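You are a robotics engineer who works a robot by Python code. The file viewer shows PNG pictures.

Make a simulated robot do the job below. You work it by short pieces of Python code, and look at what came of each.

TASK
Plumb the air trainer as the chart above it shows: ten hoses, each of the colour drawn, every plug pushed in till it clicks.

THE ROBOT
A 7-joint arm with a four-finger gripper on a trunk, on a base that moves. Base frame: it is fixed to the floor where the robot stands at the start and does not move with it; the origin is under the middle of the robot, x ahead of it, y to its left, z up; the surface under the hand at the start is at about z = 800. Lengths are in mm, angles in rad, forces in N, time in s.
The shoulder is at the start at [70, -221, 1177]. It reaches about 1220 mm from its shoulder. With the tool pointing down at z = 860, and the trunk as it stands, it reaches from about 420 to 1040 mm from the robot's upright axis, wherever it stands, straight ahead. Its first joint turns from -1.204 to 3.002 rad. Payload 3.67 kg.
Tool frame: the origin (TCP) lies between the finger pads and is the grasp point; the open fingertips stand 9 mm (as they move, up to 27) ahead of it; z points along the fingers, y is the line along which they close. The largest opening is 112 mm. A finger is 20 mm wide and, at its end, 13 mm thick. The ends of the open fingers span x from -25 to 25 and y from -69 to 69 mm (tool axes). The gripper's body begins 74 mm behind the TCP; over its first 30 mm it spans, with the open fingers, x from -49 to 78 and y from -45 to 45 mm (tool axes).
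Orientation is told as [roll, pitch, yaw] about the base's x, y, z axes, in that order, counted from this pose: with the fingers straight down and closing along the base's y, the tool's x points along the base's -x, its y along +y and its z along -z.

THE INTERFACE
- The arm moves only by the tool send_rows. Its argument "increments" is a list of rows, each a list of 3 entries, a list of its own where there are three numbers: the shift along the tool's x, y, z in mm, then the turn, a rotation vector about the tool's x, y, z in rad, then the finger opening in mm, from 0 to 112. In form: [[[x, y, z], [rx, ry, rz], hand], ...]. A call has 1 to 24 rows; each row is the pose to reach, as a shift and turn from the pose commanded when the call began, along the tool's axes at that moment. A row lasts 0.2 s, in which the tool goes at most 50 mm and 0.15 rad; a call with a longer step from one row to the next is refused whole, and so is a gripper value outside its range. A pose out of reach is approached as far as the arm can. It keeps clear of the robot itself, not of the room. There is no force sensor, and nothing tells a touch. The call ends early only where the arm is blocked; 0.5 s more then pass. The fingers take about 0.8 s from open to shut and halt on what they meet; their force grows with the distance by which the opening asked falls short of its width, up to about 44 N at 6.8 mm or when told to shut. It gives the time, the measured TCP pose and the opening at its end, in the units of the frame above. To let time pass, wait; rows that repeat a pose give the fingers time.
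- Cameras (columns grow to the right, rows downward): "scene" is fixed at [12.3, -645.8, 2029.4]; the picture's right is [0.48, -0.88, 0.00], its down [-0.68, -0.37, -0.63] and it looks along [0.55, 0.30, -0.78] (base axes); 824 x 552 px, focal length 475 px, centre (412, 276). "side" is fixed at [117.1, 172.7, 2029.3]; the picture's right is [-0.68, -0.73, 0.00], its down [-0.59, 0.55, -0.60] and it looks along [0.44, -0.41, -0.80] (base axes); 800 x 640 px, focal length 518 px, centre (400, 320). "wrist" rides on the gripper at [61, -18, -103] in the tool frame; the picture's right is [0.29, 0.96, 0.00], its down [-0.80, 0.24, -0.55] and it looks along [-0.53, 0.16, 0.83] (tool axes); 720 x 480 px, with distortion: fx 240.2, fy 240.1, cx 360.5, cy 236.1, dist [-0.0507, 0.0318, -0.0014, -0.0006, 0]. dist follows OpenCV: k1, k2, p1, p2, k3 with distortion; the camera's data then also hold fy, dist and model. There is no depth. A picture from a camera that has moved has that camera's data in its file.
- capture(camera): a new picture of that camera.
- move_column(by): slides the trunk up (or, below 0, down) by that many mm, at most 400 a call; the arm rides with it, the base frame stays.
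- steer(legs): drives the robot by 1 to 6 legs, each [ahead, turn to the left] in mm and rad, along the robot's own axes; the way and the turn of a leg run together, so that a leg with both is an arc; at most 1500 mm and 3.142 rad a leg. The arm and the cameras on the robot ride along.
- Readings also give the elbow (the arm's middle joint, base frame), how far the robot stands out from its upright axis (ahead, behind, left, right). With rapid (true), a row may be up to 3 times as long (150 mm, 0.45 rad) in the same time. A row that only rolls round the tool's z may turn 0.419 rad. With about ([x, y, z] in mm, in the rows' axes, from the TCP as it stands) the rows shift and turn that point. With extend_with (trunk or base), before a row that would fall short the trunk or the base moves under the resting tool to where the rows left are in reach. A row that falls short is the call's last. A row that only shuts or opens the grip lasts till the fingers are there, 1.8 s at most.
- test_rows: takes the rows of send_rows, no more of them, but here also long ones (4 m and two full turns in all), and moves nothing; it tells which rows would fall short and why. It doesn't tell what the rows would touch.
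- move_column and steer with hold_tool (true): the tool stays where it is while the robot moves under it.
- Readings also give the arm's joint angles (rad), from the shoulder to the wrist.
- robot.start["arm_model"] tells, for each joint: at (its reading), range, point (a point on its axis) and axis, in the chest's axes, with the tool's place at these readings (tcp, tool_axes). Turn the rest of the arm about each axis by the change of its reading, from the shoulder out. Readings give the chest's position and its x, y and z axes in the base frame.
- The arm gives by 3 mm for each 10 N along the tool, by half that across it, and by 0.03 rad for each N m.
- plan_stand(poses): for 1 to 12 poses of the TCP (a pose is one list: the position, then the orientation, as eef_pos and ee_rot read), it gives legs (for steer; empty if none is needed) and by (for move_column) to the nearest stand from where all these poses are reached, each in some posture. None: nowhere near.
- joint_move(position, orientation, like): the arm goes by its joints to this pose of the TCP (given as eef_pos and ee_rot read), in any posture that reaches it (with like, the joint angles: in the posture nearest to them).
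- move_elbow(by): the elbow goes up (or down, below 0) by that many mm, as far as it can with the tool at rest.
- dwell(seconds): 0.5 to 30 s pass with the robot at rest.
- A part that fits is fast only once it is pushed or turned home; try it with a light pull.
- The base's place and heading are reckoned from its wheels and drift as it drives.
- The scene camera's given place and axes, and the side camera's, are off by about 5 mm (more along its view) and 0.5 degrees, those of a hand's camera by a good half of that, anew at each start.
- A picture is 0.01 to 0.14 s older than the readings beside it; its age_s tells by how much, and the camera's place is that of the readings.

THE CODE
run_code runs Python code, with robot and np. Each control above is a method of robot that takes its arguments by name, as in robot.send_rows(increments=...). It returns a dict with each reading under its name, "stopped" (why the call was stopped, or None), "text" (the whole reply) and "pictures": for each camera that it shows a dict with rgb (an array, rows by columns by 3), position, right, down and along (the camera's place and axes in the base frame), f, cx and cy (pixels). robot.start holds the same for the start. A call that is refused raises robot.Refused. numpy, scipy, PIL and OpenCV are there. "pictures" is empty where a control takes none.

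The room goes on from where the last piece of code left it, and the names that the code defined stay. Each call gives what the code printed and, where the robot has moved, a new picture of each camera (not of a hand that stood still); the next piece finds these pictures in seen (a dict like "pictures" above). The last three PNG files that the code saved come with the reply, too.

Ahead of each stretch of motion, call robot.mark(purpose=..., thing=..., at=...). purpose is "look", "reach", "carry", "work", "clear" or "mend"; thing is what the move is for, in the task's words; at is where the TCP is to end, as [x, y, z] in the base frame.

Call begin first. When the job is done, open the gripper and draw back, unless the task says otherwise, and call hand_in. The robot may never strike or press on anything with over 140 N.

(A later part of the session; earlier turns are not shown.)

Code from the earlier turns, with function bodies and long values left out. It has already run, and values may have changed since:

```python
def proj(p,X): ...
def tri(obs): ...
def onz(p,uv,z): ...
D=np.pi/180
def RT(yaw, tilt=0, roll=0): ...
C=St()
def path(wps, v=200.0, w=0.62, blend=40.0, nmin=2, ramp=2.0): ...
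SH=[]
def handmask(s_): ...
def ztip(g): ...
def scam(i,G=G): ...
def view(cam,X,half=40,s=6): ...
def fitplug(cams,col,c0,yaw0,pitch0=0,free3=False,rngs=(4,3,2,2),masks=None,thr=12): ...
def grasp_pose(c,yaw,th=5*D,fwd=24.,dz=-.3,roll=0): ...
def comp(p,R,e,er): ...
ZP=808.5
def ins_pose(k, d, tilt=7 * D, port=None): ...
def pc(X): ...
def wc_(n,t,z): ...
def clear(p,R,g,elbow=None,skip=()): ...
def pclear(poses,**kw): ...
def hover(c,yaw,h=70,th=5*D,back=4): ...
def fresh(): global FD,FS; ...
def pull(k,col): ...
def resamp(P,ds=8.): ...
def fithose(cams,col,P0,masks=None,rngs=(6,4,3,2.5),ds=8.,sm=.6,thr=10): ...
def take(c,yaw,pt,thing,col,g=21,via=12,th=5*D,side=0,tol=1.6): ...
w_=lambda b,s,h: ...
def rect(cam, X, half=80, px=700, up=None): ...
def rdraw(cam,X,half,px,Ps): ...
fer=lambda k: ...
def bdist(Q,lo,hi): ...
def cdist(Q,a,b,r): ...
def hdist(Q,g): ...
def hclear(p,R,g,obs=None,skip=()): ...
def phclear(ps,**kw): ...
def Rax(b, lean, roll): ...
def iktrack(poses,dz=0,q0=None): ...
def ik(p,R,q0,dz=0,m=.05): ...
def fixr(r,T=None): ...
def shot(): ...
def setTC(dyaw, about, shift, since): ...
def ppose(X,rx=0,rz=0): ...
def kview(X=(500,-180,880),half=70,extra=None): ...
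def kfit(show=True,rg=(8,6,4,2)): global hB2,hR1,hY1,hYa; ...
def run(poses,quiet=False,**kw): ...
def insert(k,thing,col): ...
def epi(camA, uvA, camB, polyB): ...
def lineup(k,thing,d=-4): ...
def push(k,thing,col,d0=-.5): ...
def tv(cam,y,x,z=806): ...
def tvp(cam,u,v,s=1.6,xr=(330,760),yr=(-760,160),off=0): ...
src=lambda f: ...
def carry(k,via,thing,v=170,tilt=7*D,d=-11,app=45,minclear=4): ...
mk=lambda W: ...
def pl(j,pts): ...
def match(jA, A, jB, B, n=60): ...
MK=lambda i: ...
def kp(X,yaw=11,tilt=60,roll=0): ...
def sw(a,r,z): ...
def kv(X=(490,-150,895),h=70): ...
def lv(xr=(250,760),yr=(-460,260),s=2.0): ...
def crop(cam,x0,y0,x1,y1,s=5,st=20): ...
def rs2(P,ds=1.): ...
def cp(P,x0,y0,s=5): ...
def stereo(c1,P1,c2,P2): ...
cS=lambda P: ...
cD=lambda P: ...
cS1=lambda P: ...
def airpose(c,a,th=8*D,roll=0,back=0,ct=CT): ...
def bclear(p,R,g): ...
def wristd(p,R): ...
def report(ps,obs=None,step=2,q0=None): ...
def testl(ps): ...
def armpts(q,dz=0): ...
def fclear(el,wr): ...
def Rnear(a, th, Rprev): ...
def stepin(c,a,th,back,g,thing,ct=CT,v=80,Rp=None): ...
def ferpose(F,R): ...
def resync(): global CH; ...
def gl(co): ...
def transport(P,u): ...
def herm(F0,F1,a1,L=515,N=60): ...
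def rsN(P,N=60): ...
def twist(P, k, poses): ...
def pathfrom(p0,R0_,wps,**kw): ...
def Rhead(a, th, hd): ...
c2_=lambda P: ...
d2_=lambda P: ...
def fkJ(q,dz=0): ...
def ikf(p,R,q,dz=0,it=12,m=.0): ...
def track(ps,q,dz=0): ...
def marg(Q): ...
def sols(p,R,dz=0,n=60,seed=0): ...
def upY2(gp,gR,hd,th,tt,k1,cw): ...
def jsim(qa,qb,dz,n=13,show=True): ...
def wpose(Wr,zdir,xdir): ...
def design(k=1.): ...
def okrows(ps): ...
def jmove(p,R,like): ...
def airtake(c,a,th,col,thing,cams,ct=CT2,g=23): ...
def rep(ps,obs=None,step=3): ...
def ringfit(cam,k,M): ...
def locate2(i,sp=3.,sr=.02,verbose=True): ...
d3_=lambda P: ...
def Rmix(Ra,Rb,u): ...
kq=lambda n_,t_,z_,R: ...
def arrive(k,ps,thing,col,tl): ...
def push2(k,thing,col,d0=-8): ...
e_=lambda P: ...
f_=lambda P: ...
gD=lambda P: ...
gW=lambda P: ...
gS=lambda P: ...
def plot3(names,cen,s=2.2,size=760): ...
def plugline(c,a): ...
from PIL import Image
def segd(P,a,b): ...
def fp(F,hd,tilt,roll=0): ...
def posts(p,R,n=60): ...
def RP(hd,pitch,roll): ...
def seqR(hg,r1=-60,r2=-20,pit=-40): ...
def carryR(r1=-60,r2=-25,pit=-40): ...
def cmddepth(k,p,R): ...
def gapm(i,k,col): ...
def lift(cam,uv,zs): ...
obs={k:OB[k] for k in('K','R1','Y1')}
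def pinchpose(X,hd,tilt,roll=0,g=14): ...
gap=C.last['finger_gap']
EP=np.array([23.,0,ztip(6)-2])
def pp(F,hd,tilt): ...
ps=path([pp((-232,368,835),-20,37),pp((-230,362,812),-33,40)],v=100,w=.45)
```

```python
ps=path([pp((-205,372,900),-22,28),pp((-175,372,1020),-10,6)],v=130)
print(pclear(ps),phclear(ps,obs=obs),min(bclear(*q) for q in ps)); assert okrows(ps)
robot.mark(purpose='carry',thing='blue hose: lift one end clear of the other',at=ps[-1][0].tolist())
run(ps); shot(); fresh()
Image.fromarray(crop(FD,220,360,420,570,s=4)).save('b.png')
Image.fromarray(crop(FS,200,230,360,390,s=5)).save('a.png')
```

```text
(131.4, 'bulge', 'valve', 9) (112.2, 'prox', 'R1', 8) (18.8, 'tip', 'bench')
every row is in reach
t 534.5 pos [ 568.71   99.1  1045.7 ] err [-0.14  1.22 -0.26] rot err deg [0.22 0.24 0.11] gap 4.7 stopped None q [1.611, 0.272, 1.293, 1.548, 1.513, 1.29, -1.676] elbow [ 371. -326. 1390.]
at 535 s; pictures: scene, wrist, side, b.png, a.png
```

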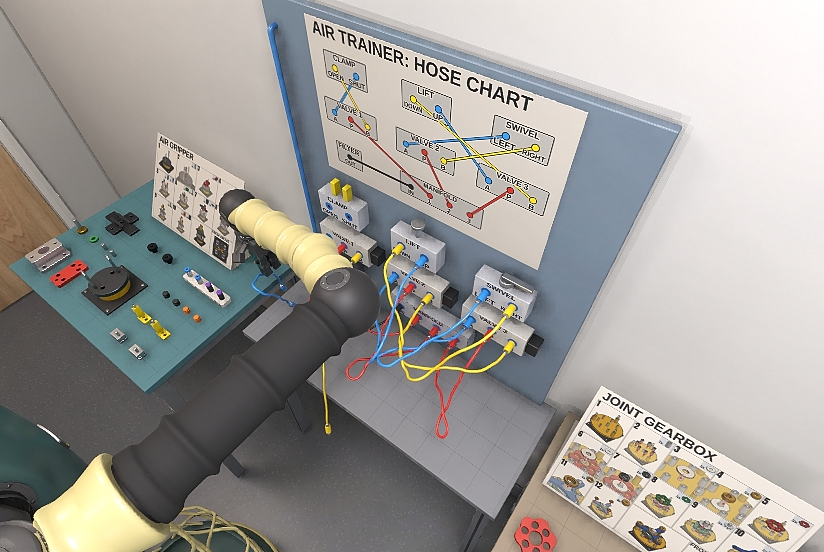

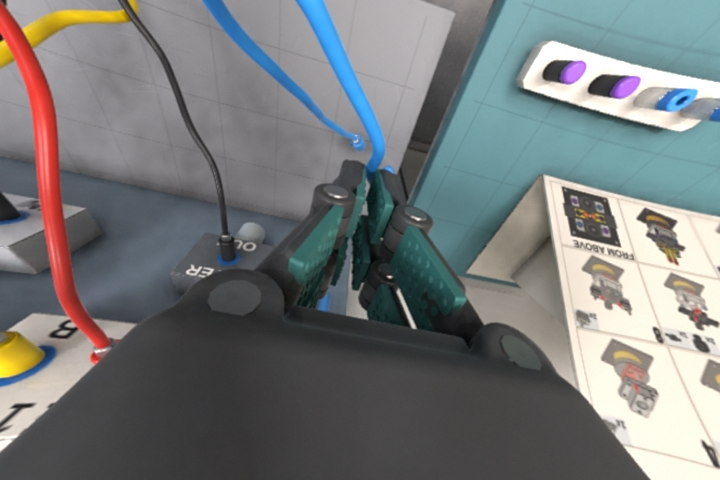

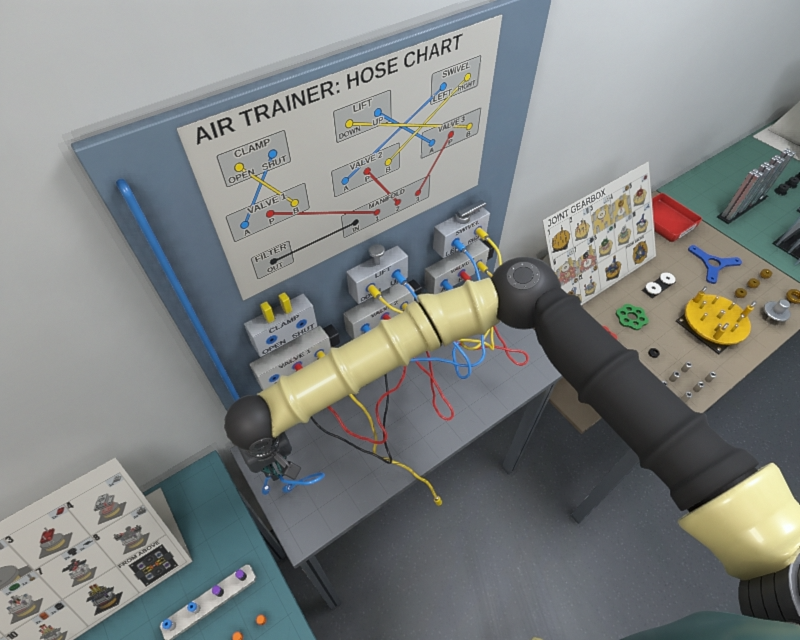

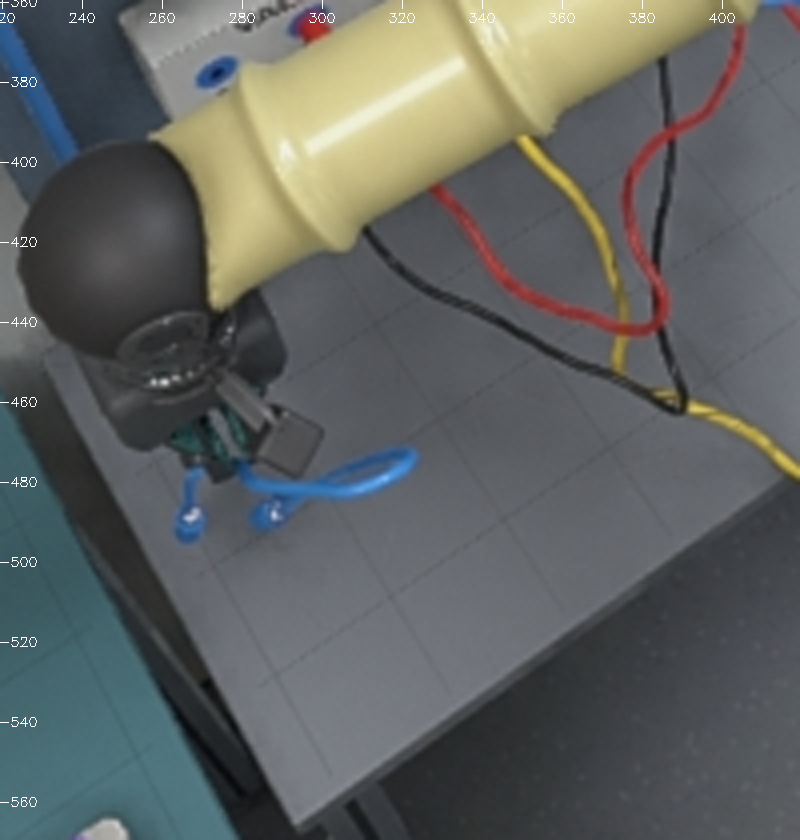

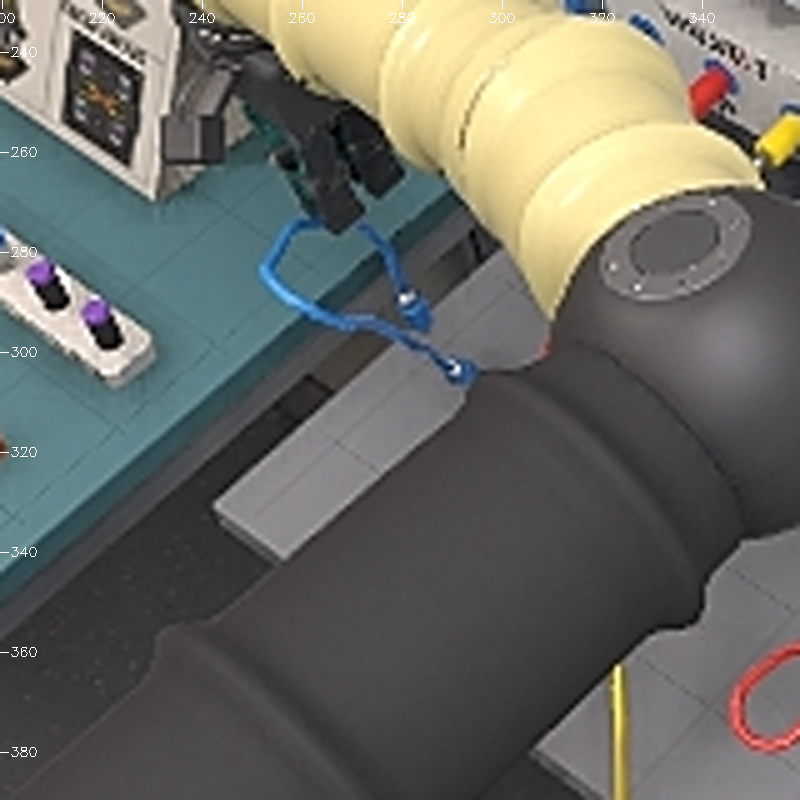

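```python
for nm,a,b in (('short ferrule',(191,516),(408,299)),('short body',(188,527),(416,312)),('long ferrule',(274,512),(455,370)),('long body',(265,515),(463,373))):
    X,*r=tri([(FD,cp([a],220,360,4)[0]),(FS,cp([b],200,230,5)[0])]); print(nm,np.round(pc(X)),r)
pin=C.p+C.R@EP
LD=np.vstack([proj(FD,pin),cp([(240,472),(265,484),(310,491),(365,488),(400,472),(412,457),(385,458),(345,472),(310,490),(274,512)],220,360,4)])
LS_=np.vstack([proj(FS,pin),cp([(300,225),(278,245),(266,272),(285,298),(320,318),(360,321),(410,342),(455,370)],200,230,5)])
PL=fithose([FS,FD],'B',stereo(FS,LS_,FD,LD)); print(np.round(pc(resamp(PL,30.))).astype(int).tolist(),pc(pin))
```

```text
short ferrule [[-120.  407.  868.]] [[np.float64(2.0299296771852493), np.float64(2.0299296771855064)]]
short body [[-115.  411.  846.]] [[np.float64(1.9386167070544076), np.float64(1.9386167070544504)]]
long ferrule [[-130.  367.  835.]] [[np.float64(0.2528693877896094), np.float64(0.2528693877895535)]]
long body [[-122.  372.  819.]] [[np.float64(0.40963588319253275), np.float64(0.40963588319270755)]]
hose B N 46 seen [45, 42] len 355
[[-177, 373, 1018], [-199, 367, 1037], [-219, 351, 1050], [-234, 327, 1055], [-226, 306, 1038], [-210, 310, 1015], [-197, 321, 991], [-184, 330, 965], [-174, 338, 938], [-163, 344, 912], [-150, 351, 886], [-141, 359, 859], [-136, 367, 831]] [[-175.  372. 1020.]]
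at 535 s; pictures: none, as the robot has not moved
```

```python
ps=path([pp((-155,326,1028),-12,6),pp((-168,348,982),-12,10),pp((-215,354,905),-12,25),pp((-243,352,845),-12,36)],v=110,blend=15)
print(pclear(ps),phclear(ps,obs=obs),min(bclear(*q) for q in ps)); assert okrows(ps)
robot.mark(purpose='carry',thing='blue hose: lay it down with its plugs apart',at=pp((-250,352,804.5),-12,40)[0].tolist())
run(ps); shot(); fresh()
Image.fromarray(crop(FD,230,380,430,570,s=4)).save('b.png')
```

```text
(102.5, 'bulge', 'top', 2) (70.3, 'prox', 'R1', 3) (42.5, 'tip', 'bench')
every row is in reach
t 540.4 pos [484.95  88.37 877.8 ] err [ 1.63 -1.13  0.12] rot err deg [ 0.13  0.17 -0.08] gap 4.7 stopped None q [1.489, 0.188, 0.998, 1.799, 0.719, 1.314, -0.983] elbow [ 376. -291. 1316.]
at 540 s; pictures: scene, wrist, side, b.png
```

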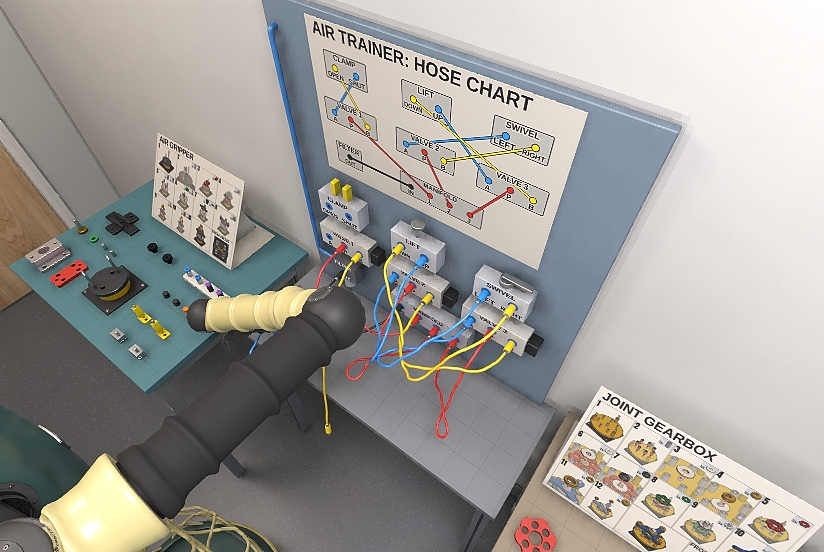

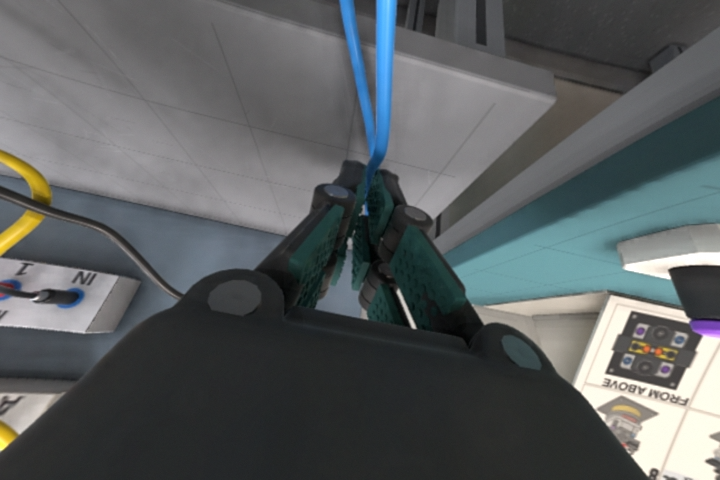

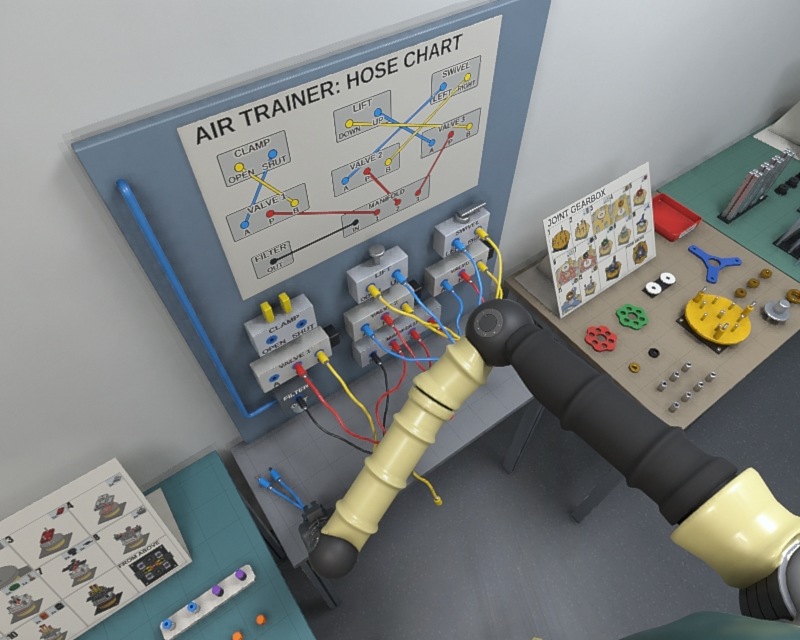

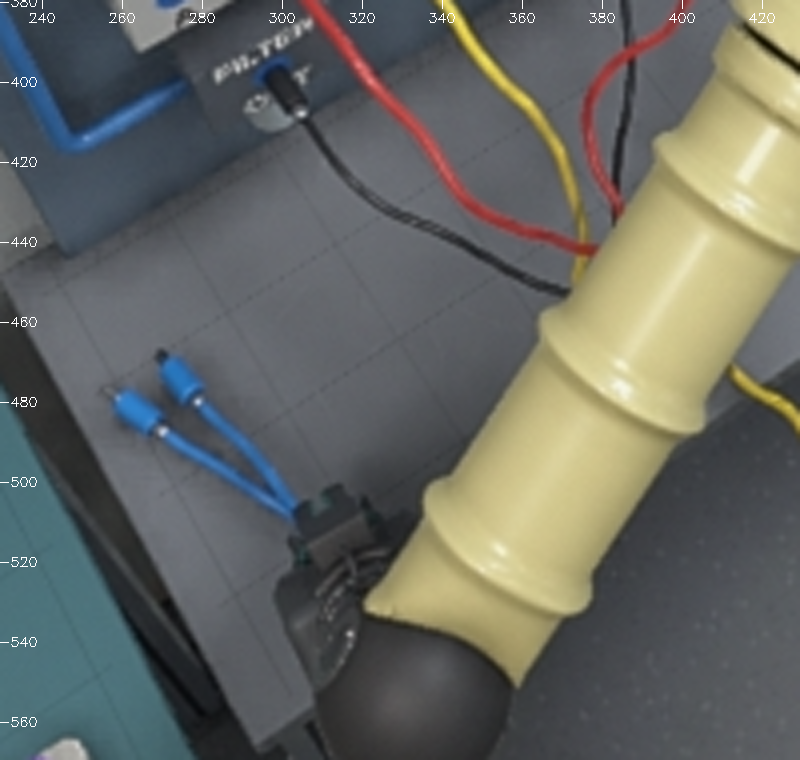

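```python
W4=scam(len(SH)-1)
for nm,pts in (('left',[(105,390),(138,410),(163,432),(230,472),(290,515)]),('right',[(161,355),(182,380),(198,402),(250,450),(295,500)])):
    print(nm,[np.round(pc(onz(FD,u,z))[0]).tolist() for u,z in zip(cp(pts,230,380,4),(805,810,813,818,825))])
for u in [(346,0),(352,50),(362,100),(370,145)]: print(u,[np.round(pc(onz(W4,np.array(u,float),z))[0]).tolist() for z in (804,815,830)])
Image.fromarray(crop(FS,220,300,300,380,s=8)).save('a.png')
```

```text
left [[-50.0, 418.0, 805.0], [-75.0, 407.0, 810.0], [-97.0, 401.0, 813.0], [-142.0, 380.0, 818.0], [-187.0, 363.0, 825.0]]
right [[-50.0, 380.0, 805.0], [-74.0, 377.0, 810.0], [-93.0, 376.0, 813.0], [-138.0, 364.0, 818.0], [-181.0, 357.0, 825.0]]
(346, 0) [[-291.0, 324.0, 804.0], [-296.0, 326.0, 815.0], [-303.0, 328.0, 830.0]]
(352, 50) [[-274.0, 329.0, 804.0], [-280.0, 330.0, 815.0], [-289.0, 332.0, 830.0]]
(362, 100) [[-248.0, 338.0, 804.0], [-257.0, 339.0, 815.0], [-269.0, 339.0, 830.0]]
(370, 145) [[-215.0, 350.0, 804.0], [-226.0, 349.0, 815.0], [-243.0, 348.0, 830.0]]
at 540 s; pictures: a.png
```

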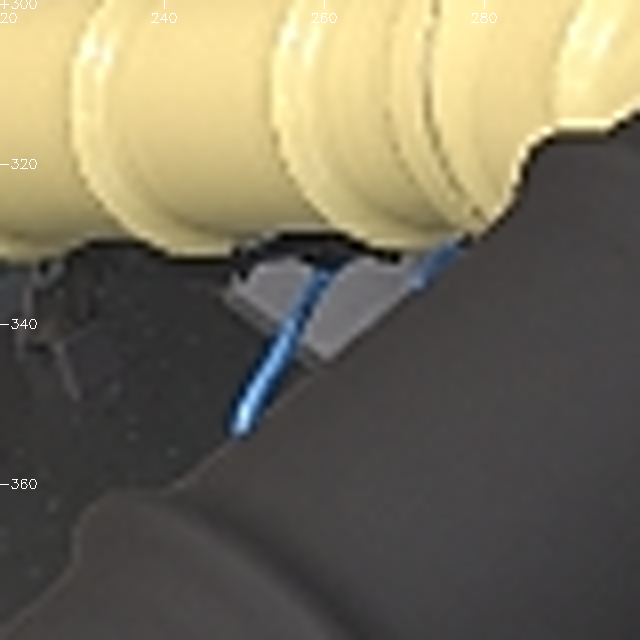

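```python
ps=path([pp((-241,368,809.5),0,39)],v=70)
run(ps); shot(); fresh()
Image.fromarray(crop(FD,240,440,340,550,s=8,st=10)).save('b.png')
for nm,pts in (('left',[(138,410)]),('right',[(182,380)])):
    c0=onz(FD,cp(pts,230,380,4)[0],809); 
    try: c_,y_,p_=fitplug([FD],'B',c0,(15 if nm=='left' else 0)*D,0,rngs=(5,4,3,2)); print(nm,pc(c_))
    except Exception as e: print(e)
```

```text
t 541.7 pos [486.38 106.57 842.7 ] err [0.6  0.5  0.32] rot err deg [ 0.04 -0.02  0.15] gap 4.7 stopped None q [1.459, 0.168, 0.929, 1.773, 0.555, 1.196, -1.051] elbow [ 375. -283. 1297.]
plug [648.17 133.49 809.  ] yaw 20.2 pitch -0.0 n [26] rms 0.32
left [[-80.64 416.76 809.  ]]
plug [656.27 105.24 809.  ] yaw -7.0 pitch -0.0 n [26] rms 0.47
right [[-68.91 389.81 809.  ]]
at 542 s; pictures: scene, wrist, side, b.png
```

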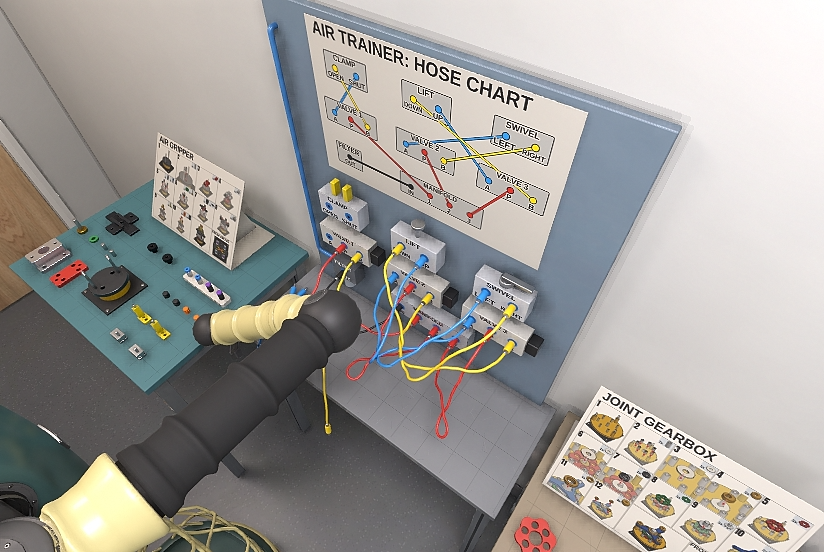

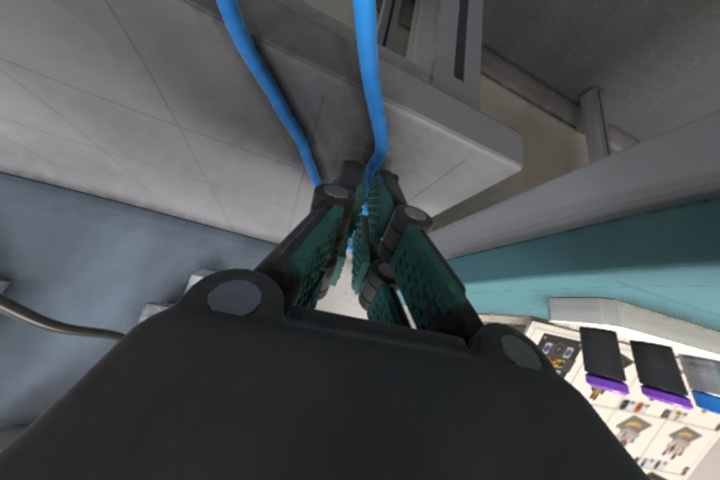

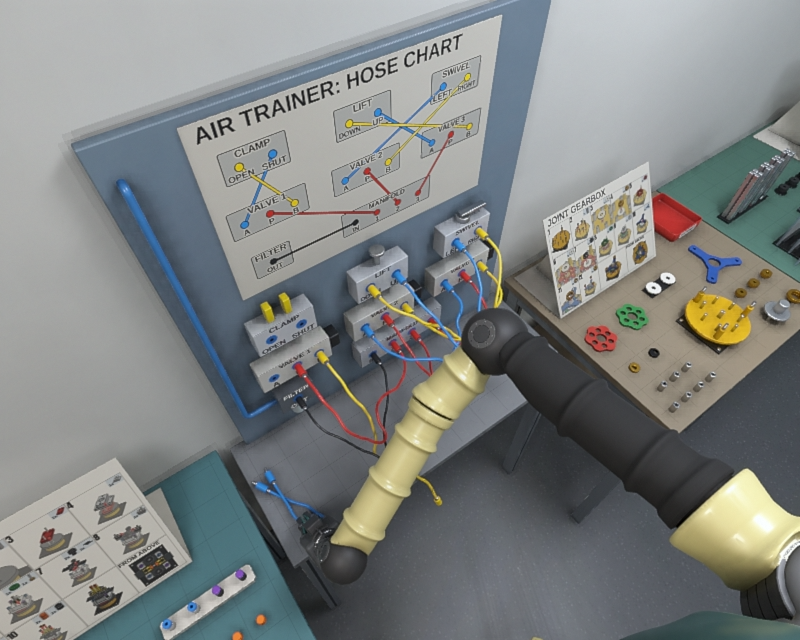

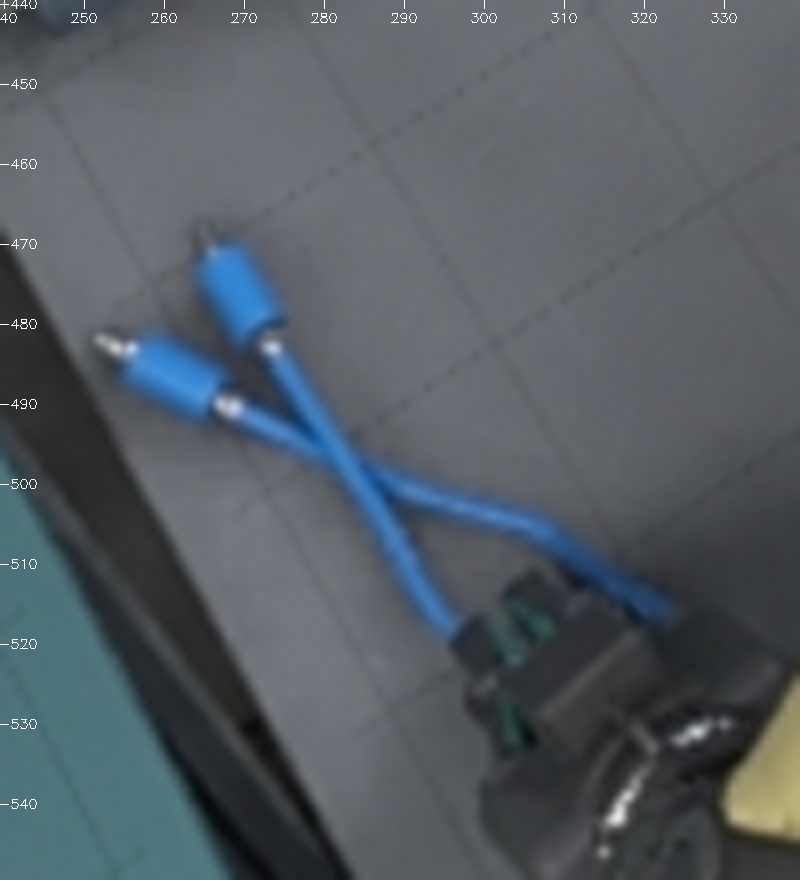

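```python
ps=path([pp((-232,335,822),-14,42),pp((-226,296,810),-26,41)],v=90,w=.5)
print(pclear(ps),phclear(ps,obs=obs),min(bclear(*q) for q in ps))
robot.mark(purpose='carry',thing='blue hose: lay it down with its plugs apart',at=ps[-1][0].tolist())
run(ps); shot(); fresh()
Image.fromarray(crop(FD,240,440,360,550,s=7,st=10)).save('b.png')
```

```text
(184.9, 'tip', 'plugOUT', 6) (98.8, 'knuckle', 'K', 6) (7.4, 'tip', 'bench')
t 543.7 pos [489.97  32.19 843.4 ] err [0.05 0.26 0.44] rot err deg [-0.02 -0.34  0.27] gap 4.7 stopped None q [1.41, 0.218, 0.986, 1.759, 0.66, 1.464, -0.805] elbow [ 367. -304. 1274.]
at 544 s; pictures: scene, wrist, side, b.png
```

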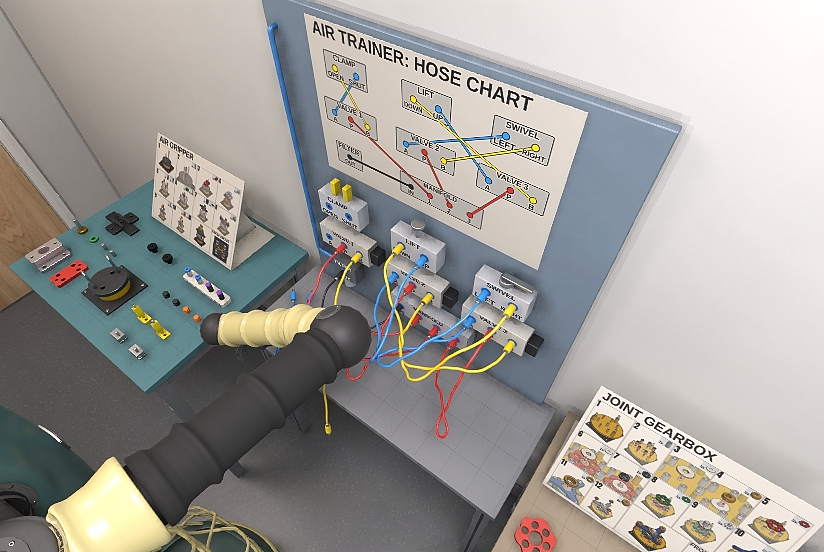

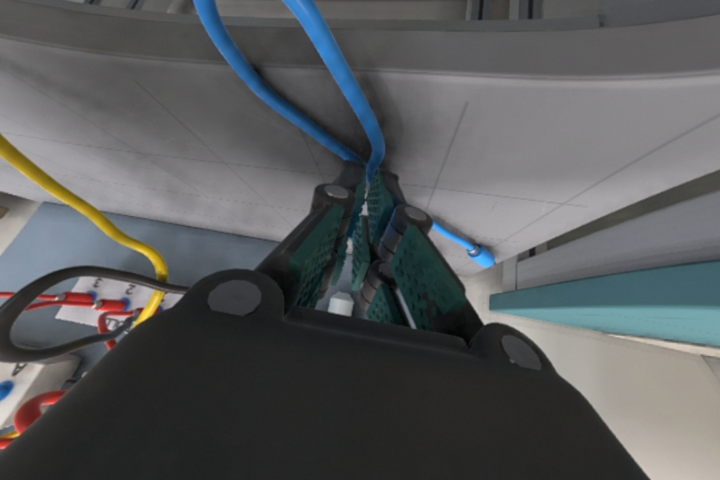

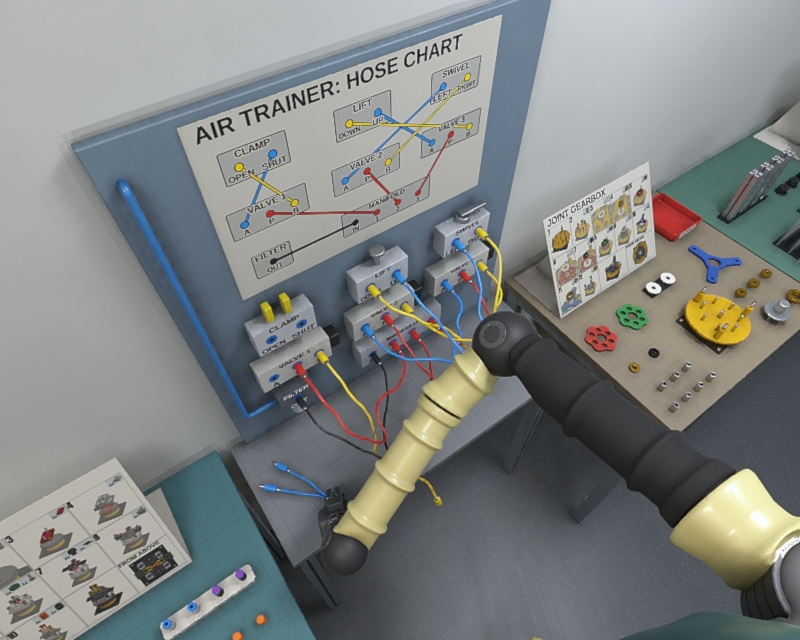

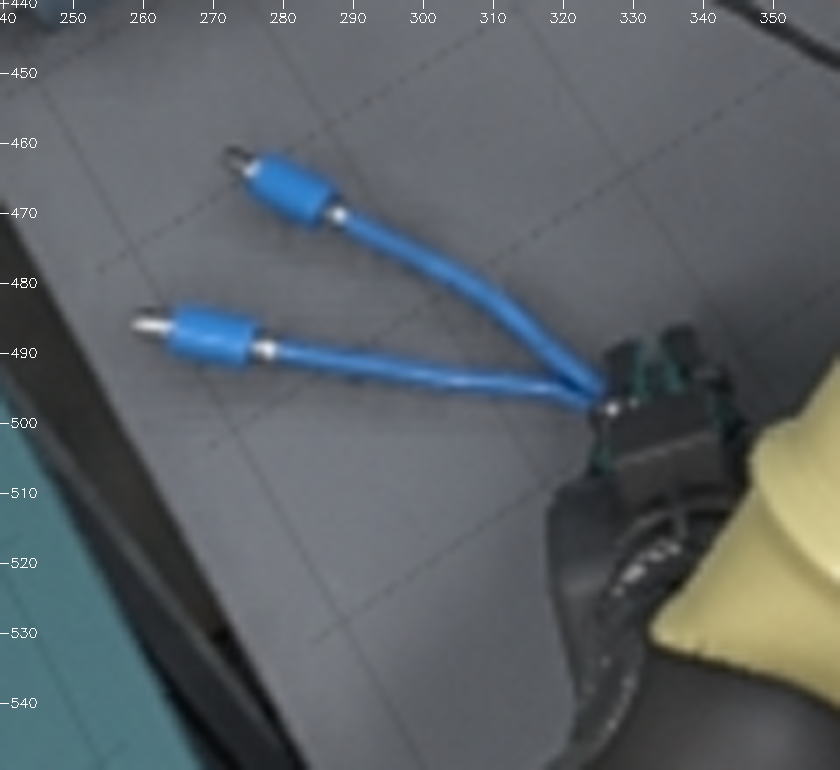

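```python
c1,y1,p1_=fitplug([FD],'B',onz(FD,cp([(291,190)],240,440,7)[0],809),22*D,0,rngs=(5,4,3,2)); print(pc(c1))
c2,y2,p2_=fitplug([FD],'B',onz(FD,cp([(211,337)],240,440,7)[0],809),43*D,0,rngs=(5,4,3,2)); print(pc(c2))
hv,Rh=hover(c1,y1,h=60)
pe,Re=C.p.copy(),C.R.copy()
ps=pathfrom(pe,Re,[(pe+[0,0,45]-Re[:,2]*5,Re,22),(hv,Rh,23)],v=150); ps=[(a,b,max(g,16)) for a,b,g in ps]
gp,gR=grasp_pose(c1,y1,5*D)
Q=rep(ps+pathfrom(hv,Rh,[(gp,gR,22)]),obs=obs,step=3); assert okrows(ps)
robot.mark(purpose='clear',thing='blue hose',at=(pe+[0,0,45]).tolist())
run([(pe,Re,9),(pe,Re,16)],quiet=True)
robot.mark(purpose='reach',thing='first plug of the blue hose',at=gp.tolist())
run(ps); shot(); fresh(); Wc=scam(len(SH)-1)
c1,y1,p1_=fitplug([Wc],'B',c1,y1,0,rngs=(6,4,3,2,2),masks=[handmask(SH[-1])]); print(pc(c1))
Image.fromarray(view(Wc,c1,70,6)[0]).save('a.png')
```

```text
plug [656.4   71.07 809.  ] yaw 20.5 pitch 0.0 n [26] rms 0.42
[[-64.33 355.95 809.  ]]
plug [632.32 120.05 809.  ] yaw 35.4 pitch 0.0 n [26] rms 0.29
[[-94.59 401.37 809.  ]]
[496.  35. 891.] [ 1.48  0.25  1.02  1.81  0.73  1.45 -0.89] 0.0 [ 370. -320. 1312.] (77.0, 'tip', 'K') (53.5, 'tip', 'bench')
[544.  43. 891.] [ 1.52  0.28  1.04  1.7   0.93  1.17 -1.32] 0.0 [ 369. -337. 1336.] (63.4, 'knuckle', 'K') (54.1, 'tip', 'bench')
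[592.  51. 890.] [ 1.53  0.27  1.07  1.51  1.27  1.01 -1.9 ] 0.0 [ 371. -331. 1341.] (51.8, 'prox', 'K') (56.7, 'tip', 'bench')
[629.  58. 890.] [ 1.49  0.23  1.13  1.3   1.55  1.04 -2.39] 0.0 [ 374. -310. 1322.] (43.0, 'body', 'K') (60.6, 'tip', 'bench')
[632.  62. 830.] [ 1.42  0.19  1.11  1.21  1.53  1.   -2.42] 0.0 [ 371. -289. 1283.] (40.4, 'body', 'K') (0.6, 'tip', 'bench')
rows 15 margin 0.52 max step 0.22 panel (53.9, 'ball', 'valve', 14) hose (38.9, 'body', 'K', 12) bench (0.6, 'tip', 'bench')
every row is in reach
t 547.3 pos [630.37  57.95 889.2 ] err [ 0.93  0.14 -0.34] rot err deg [0.11 0.18 0.07] gap 22.4 stopped None q [1.477, 0.234, 1.15, 1.292, 1.539, 1.056, -2.402] elbow [ 374. -309. 1321.]
plug [656.67  70.08 809.  ] yaw 13.0 pitch -0.0 n [14] rms 0.17
[[-63.93 355.01 809.  ]]
at 547 s; pictures: scene, wrist, side, a.png
```

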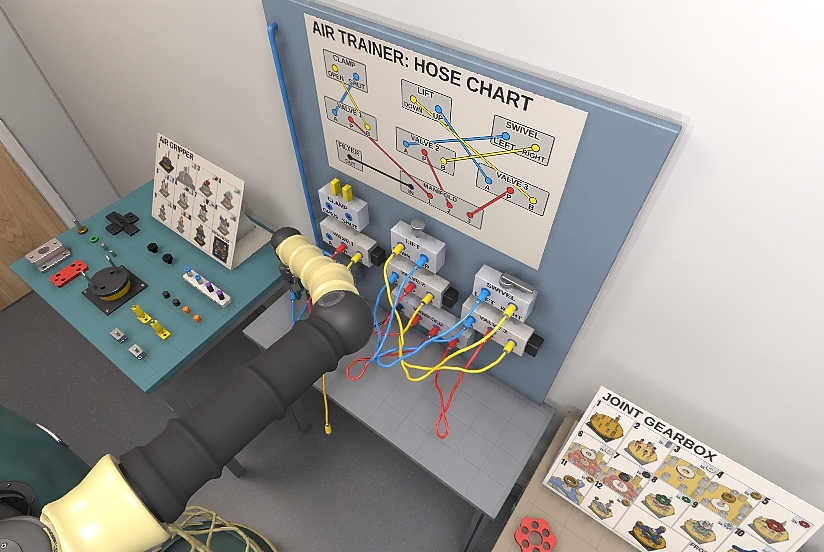

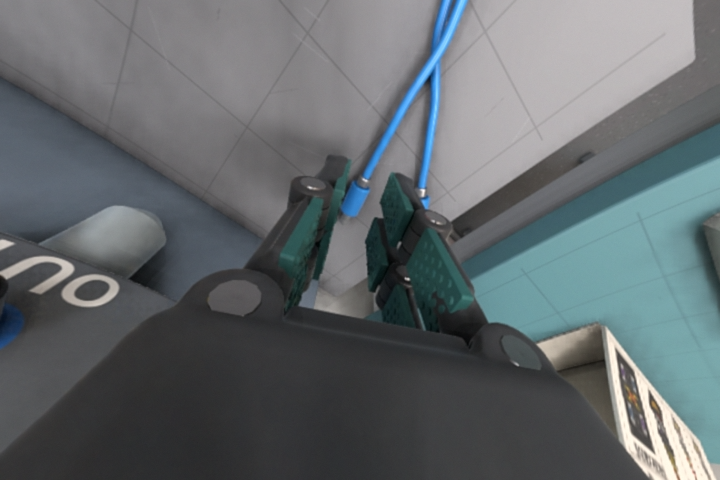

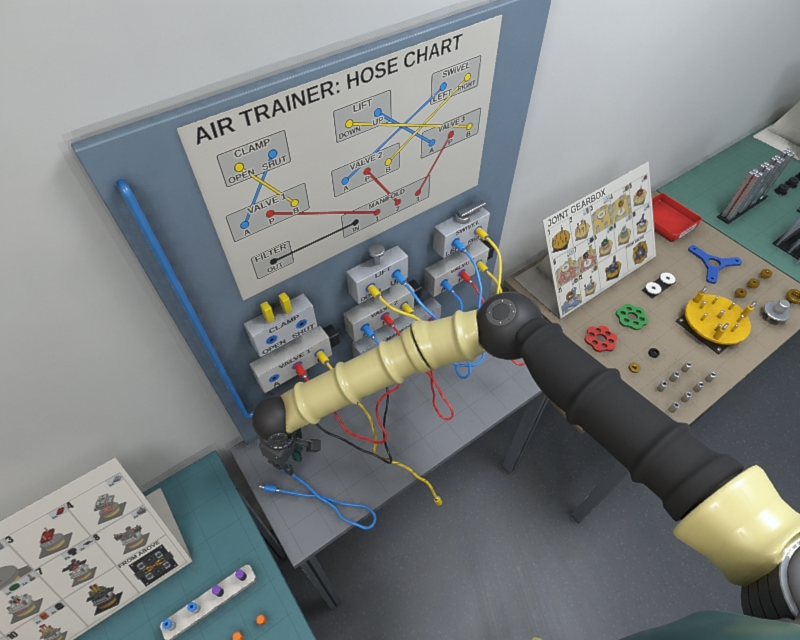

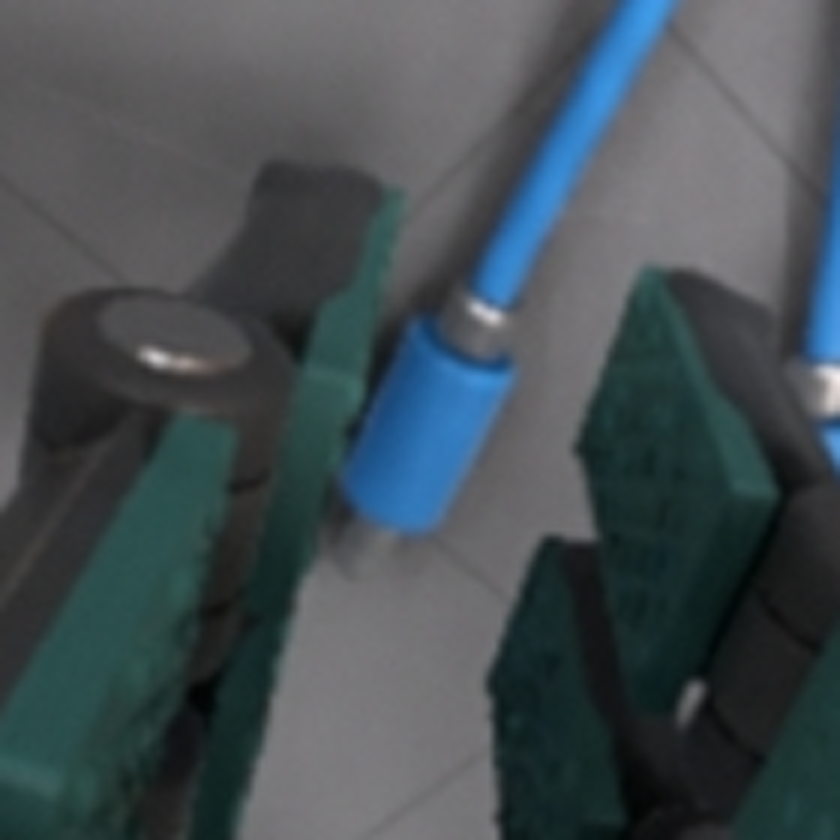

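```python
c1[2]=ZP
c1,y1,p1_=fitplug([Wc],'B',c1,y1,0,rngs=(3,2,2),masks=[handmask(SH[-1])])
take(c1,y1,0.,'first plug of the blue hose','B')
```

```text
plug [656.93  70.25 808.5 ] yaw 12.9 pitch -0.0 n [14] rms 0.17
clearance (54.0, 'body', 'plugOUT', 1)
off target [ 0.79  0.03 -0.04]
t 549.5 pos [631.75  63.55 829.1 ] err [ 1.53 -0.76  0.82] rot err deg [0.05 0.05 0.32] gap 15.8 stopped None q [1.405, 0.183, 1.122, 1.197, 1.511, 1.009, -2.285] elbow [ 370. -283. 1283.]
off target [ 0.17 -0.66 -0.75]
held [-24.03   0.    22.5 ] 5.066874102882945
in hand [-22.28  22.68] angle 5.7 [-0.33  0.31  0.06  0.17  0.26  0.58]
at 550 s; pictures: scene, wrist, side, a.png
```

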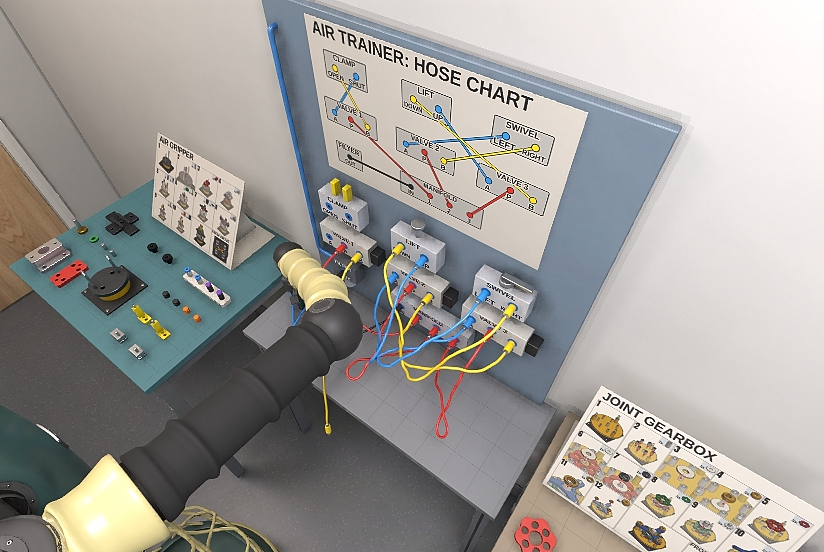

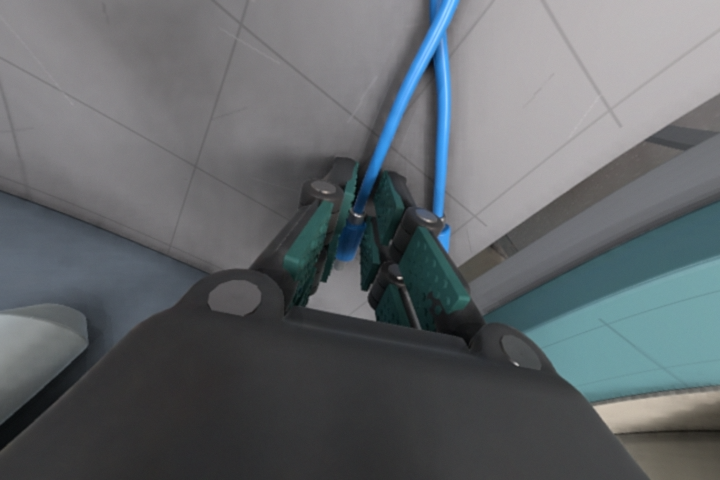

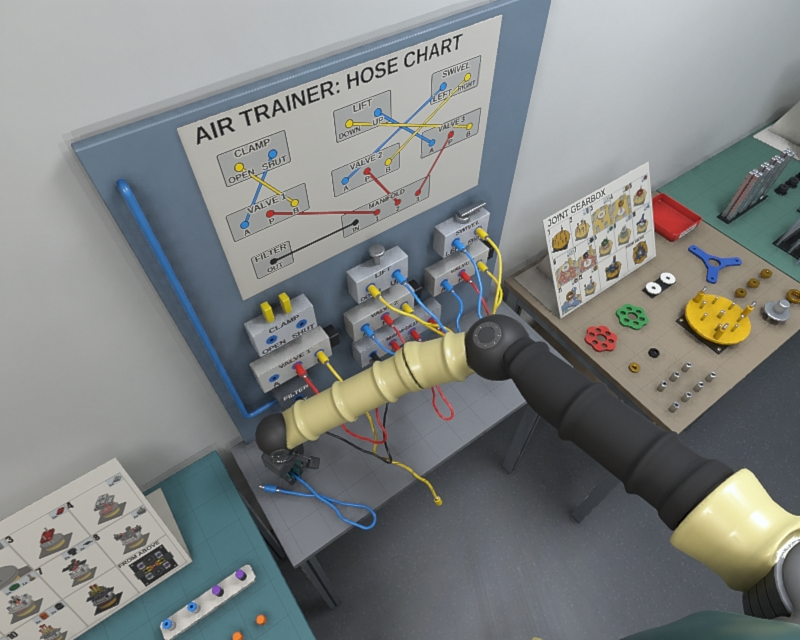

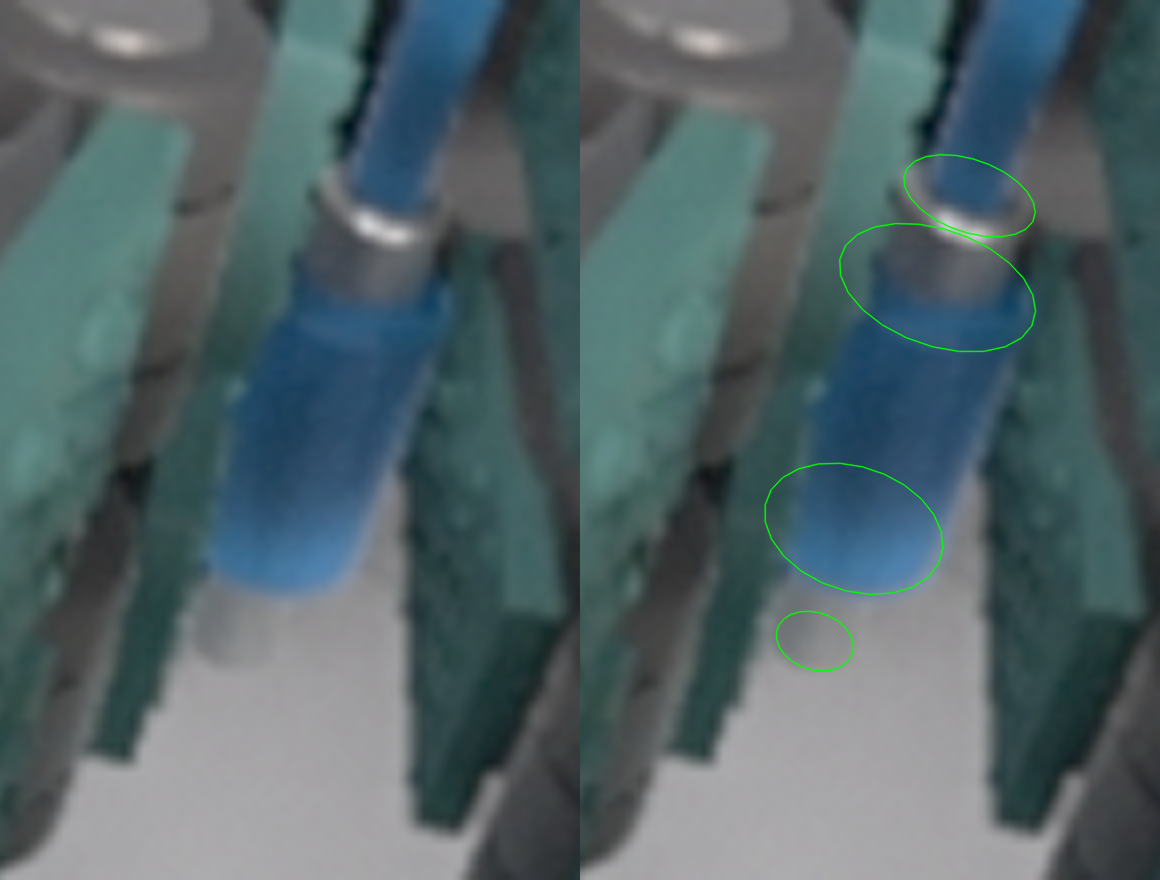

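```python
for t_ in (7,7.3,7.8,8.3): print(t_,clear(*ins_pose('1A',14,t_*D),16,skip=()))
print('1P was',clear(*comp(*ins_pose('1P',14-2.8,7.4*D),np.zeros(3),np.zeros(3)),16,skip=('plug1P',)))
tl=7.5*D
wp=[ferpose(wc_(-92,348,850),RT(12*D,5*D)),ferpose(wc_(-112,335,980),RT(3*D,6*D)),ferpose(wc_(-122,292,1074),RT(-6*D,7*D)),ins_pose('1A',-38,tl),ins_pose('1A',-11,tl)]
ps=path([(a,b,6) for a,b in wp],v=150)
Q=rep(ps,obs=obs,step=2); okrows(ps); print(min(fclear(*armpts(q)) for q in Q))
```

```text
7 (2.8, 'bulge', 'top')
7.3 (3.5, 'bulge', 'top')
7.8 (4.6, 'bulge', 'top')
8.3 (5.7, 'bulge', 'top')
1P was (6.5, 'bulge', 'top')
[629.  65. 840.] [ 1.42  0.19  1.12  1.23  1.51  1.02 -2.26] 0.0 [ 371. -291. 1288.] (48.5, 'body', 'K') (12.1, 'tip', 'bench')
[621.  64. 895.] [ 1.5   0.23  1.14  1.33  1.52  1.07 -2.18] 0.0 [ 374. -309. 1324.] (57.4, 'prox', 'K') (67.2, 'tip', 'bench')
[611.  60. 953.] [ 1.57  0.27  1.16  1.42  1.54  1.11 -2.07] 0.0 [ 373. -328. 1363.] (64.3, 'body', 'R1') (124.8, 'tip', 'bench')
[ 601.   50. 1009.] [ 1.64  0.31  1.18  1.51  1.56  1.16 -1.97] 0.0 [ 368. -349. 1399.] (60.4, 'body', 'R1') (181.2, 'tip', 'bench')
[ 592.   29. 1063.] [ 1.71  0.36  1.19  1.59  1.58  1.2  -1.87] 0.0 [ 358. -376. 1434.] (53.8, 'knuckle', 'R1') (234.7, 'tip', 'bench')
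[ 610.    8. 1093.] [ 1.74  0.39  1.2   1.57  1.61  1.23 -1.85] 0.0 [ 352. -389. 1449.] (40.6, 'tip', 'R1') (264.2, 'tip', 'bench')
[ 647.    1. 1092.] [ 1.72  0.37  1.21  1.47  1.62  1.24 -1.92] 0.0 [ 356. -378. 1442.] (24.7, 'knuckle', 'R1') (263.4, 'tip', 'bench')
rows 13 margin 0.6 max step 0.07 panel (28.9, 'bulge', 'top', 12) hose (24.7, 'knuckle', 'R1', 12) bench (12.1, 'tip', 'bench')
every row is in reach
(22, 'R1')
at 550 s; pictures: scene, wrist, side
```

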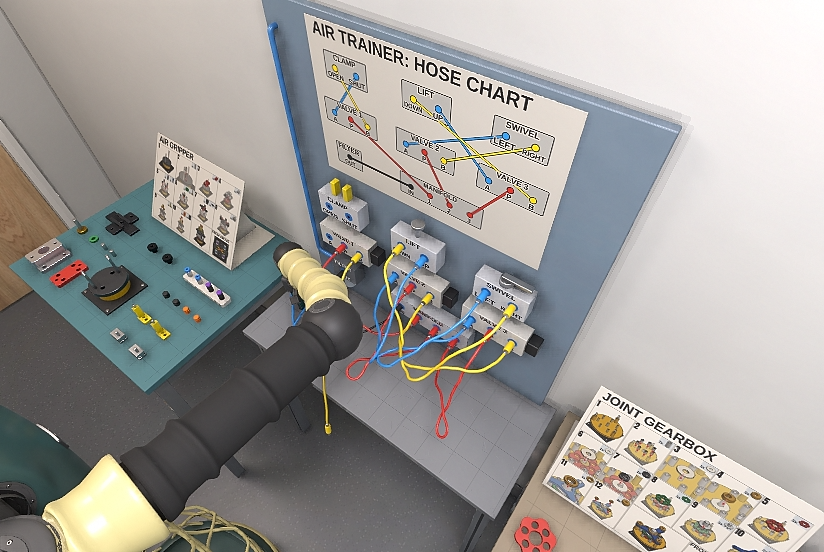

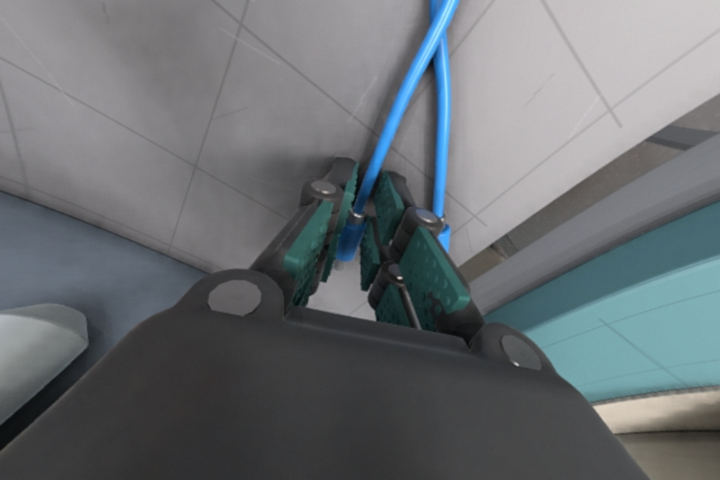

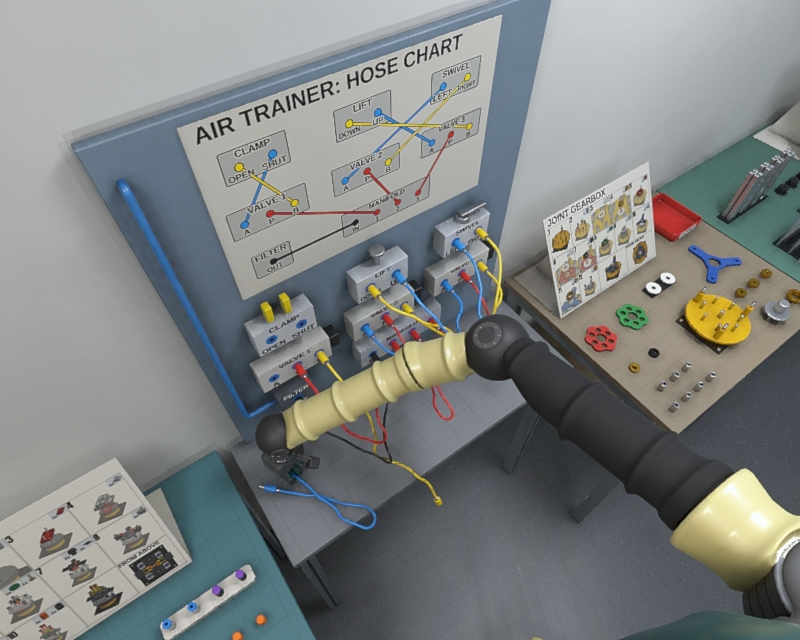

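```python
tl=7.6*D
wp=[ferpose(wc_(-98,346,850),RT(12*D,5*D)),ferpose(wc_(-135,325,980),RT(3*D,6*D)),ferpose(wc_(-135,290,1076),RT(-6*D,7*D)),ins_pose('1A',-38,tl),ins_pose('1A',-11,tl)]
ps=path([(a,b,6) for a,b in wp],v=130)
ft=arrive('1A',ps,'blue hose plug to valve 1 port A','B',tl)
fresh(); Image.fromarray(crop(FD,220,360,420,570,s=4)).save('b.png')
```

```text
t 553.1 pos [ 648.6     0.72 1092.3 ] err [1.21 0.03 0.24] rot err deg [ 0.16 -0.1   0.19] gap 15.8 stopped None q [1.73, 0.365, 1.201, 1.468, 1.627, 1.227, -1.927] elbow [ 357. -376. 1443.]
locate [-0.59 -0.55 -1.01] [-0.03  0.02 -0.02] bias 0.04 [('1A', 12), ('1B', 16), ('IN', 19)] rms 0.19
tip vs 1A depth -10.7 left 0.3 up -0.2 | axis left 0.1 up 2.0 deg
in hand [-22.39  22.74] angle 5.9 [-0.54  0.6  -0.02  0.06  0.06 -0.04]
at 554 s; pictures: scene, wrist, side, a.png, b.png
```

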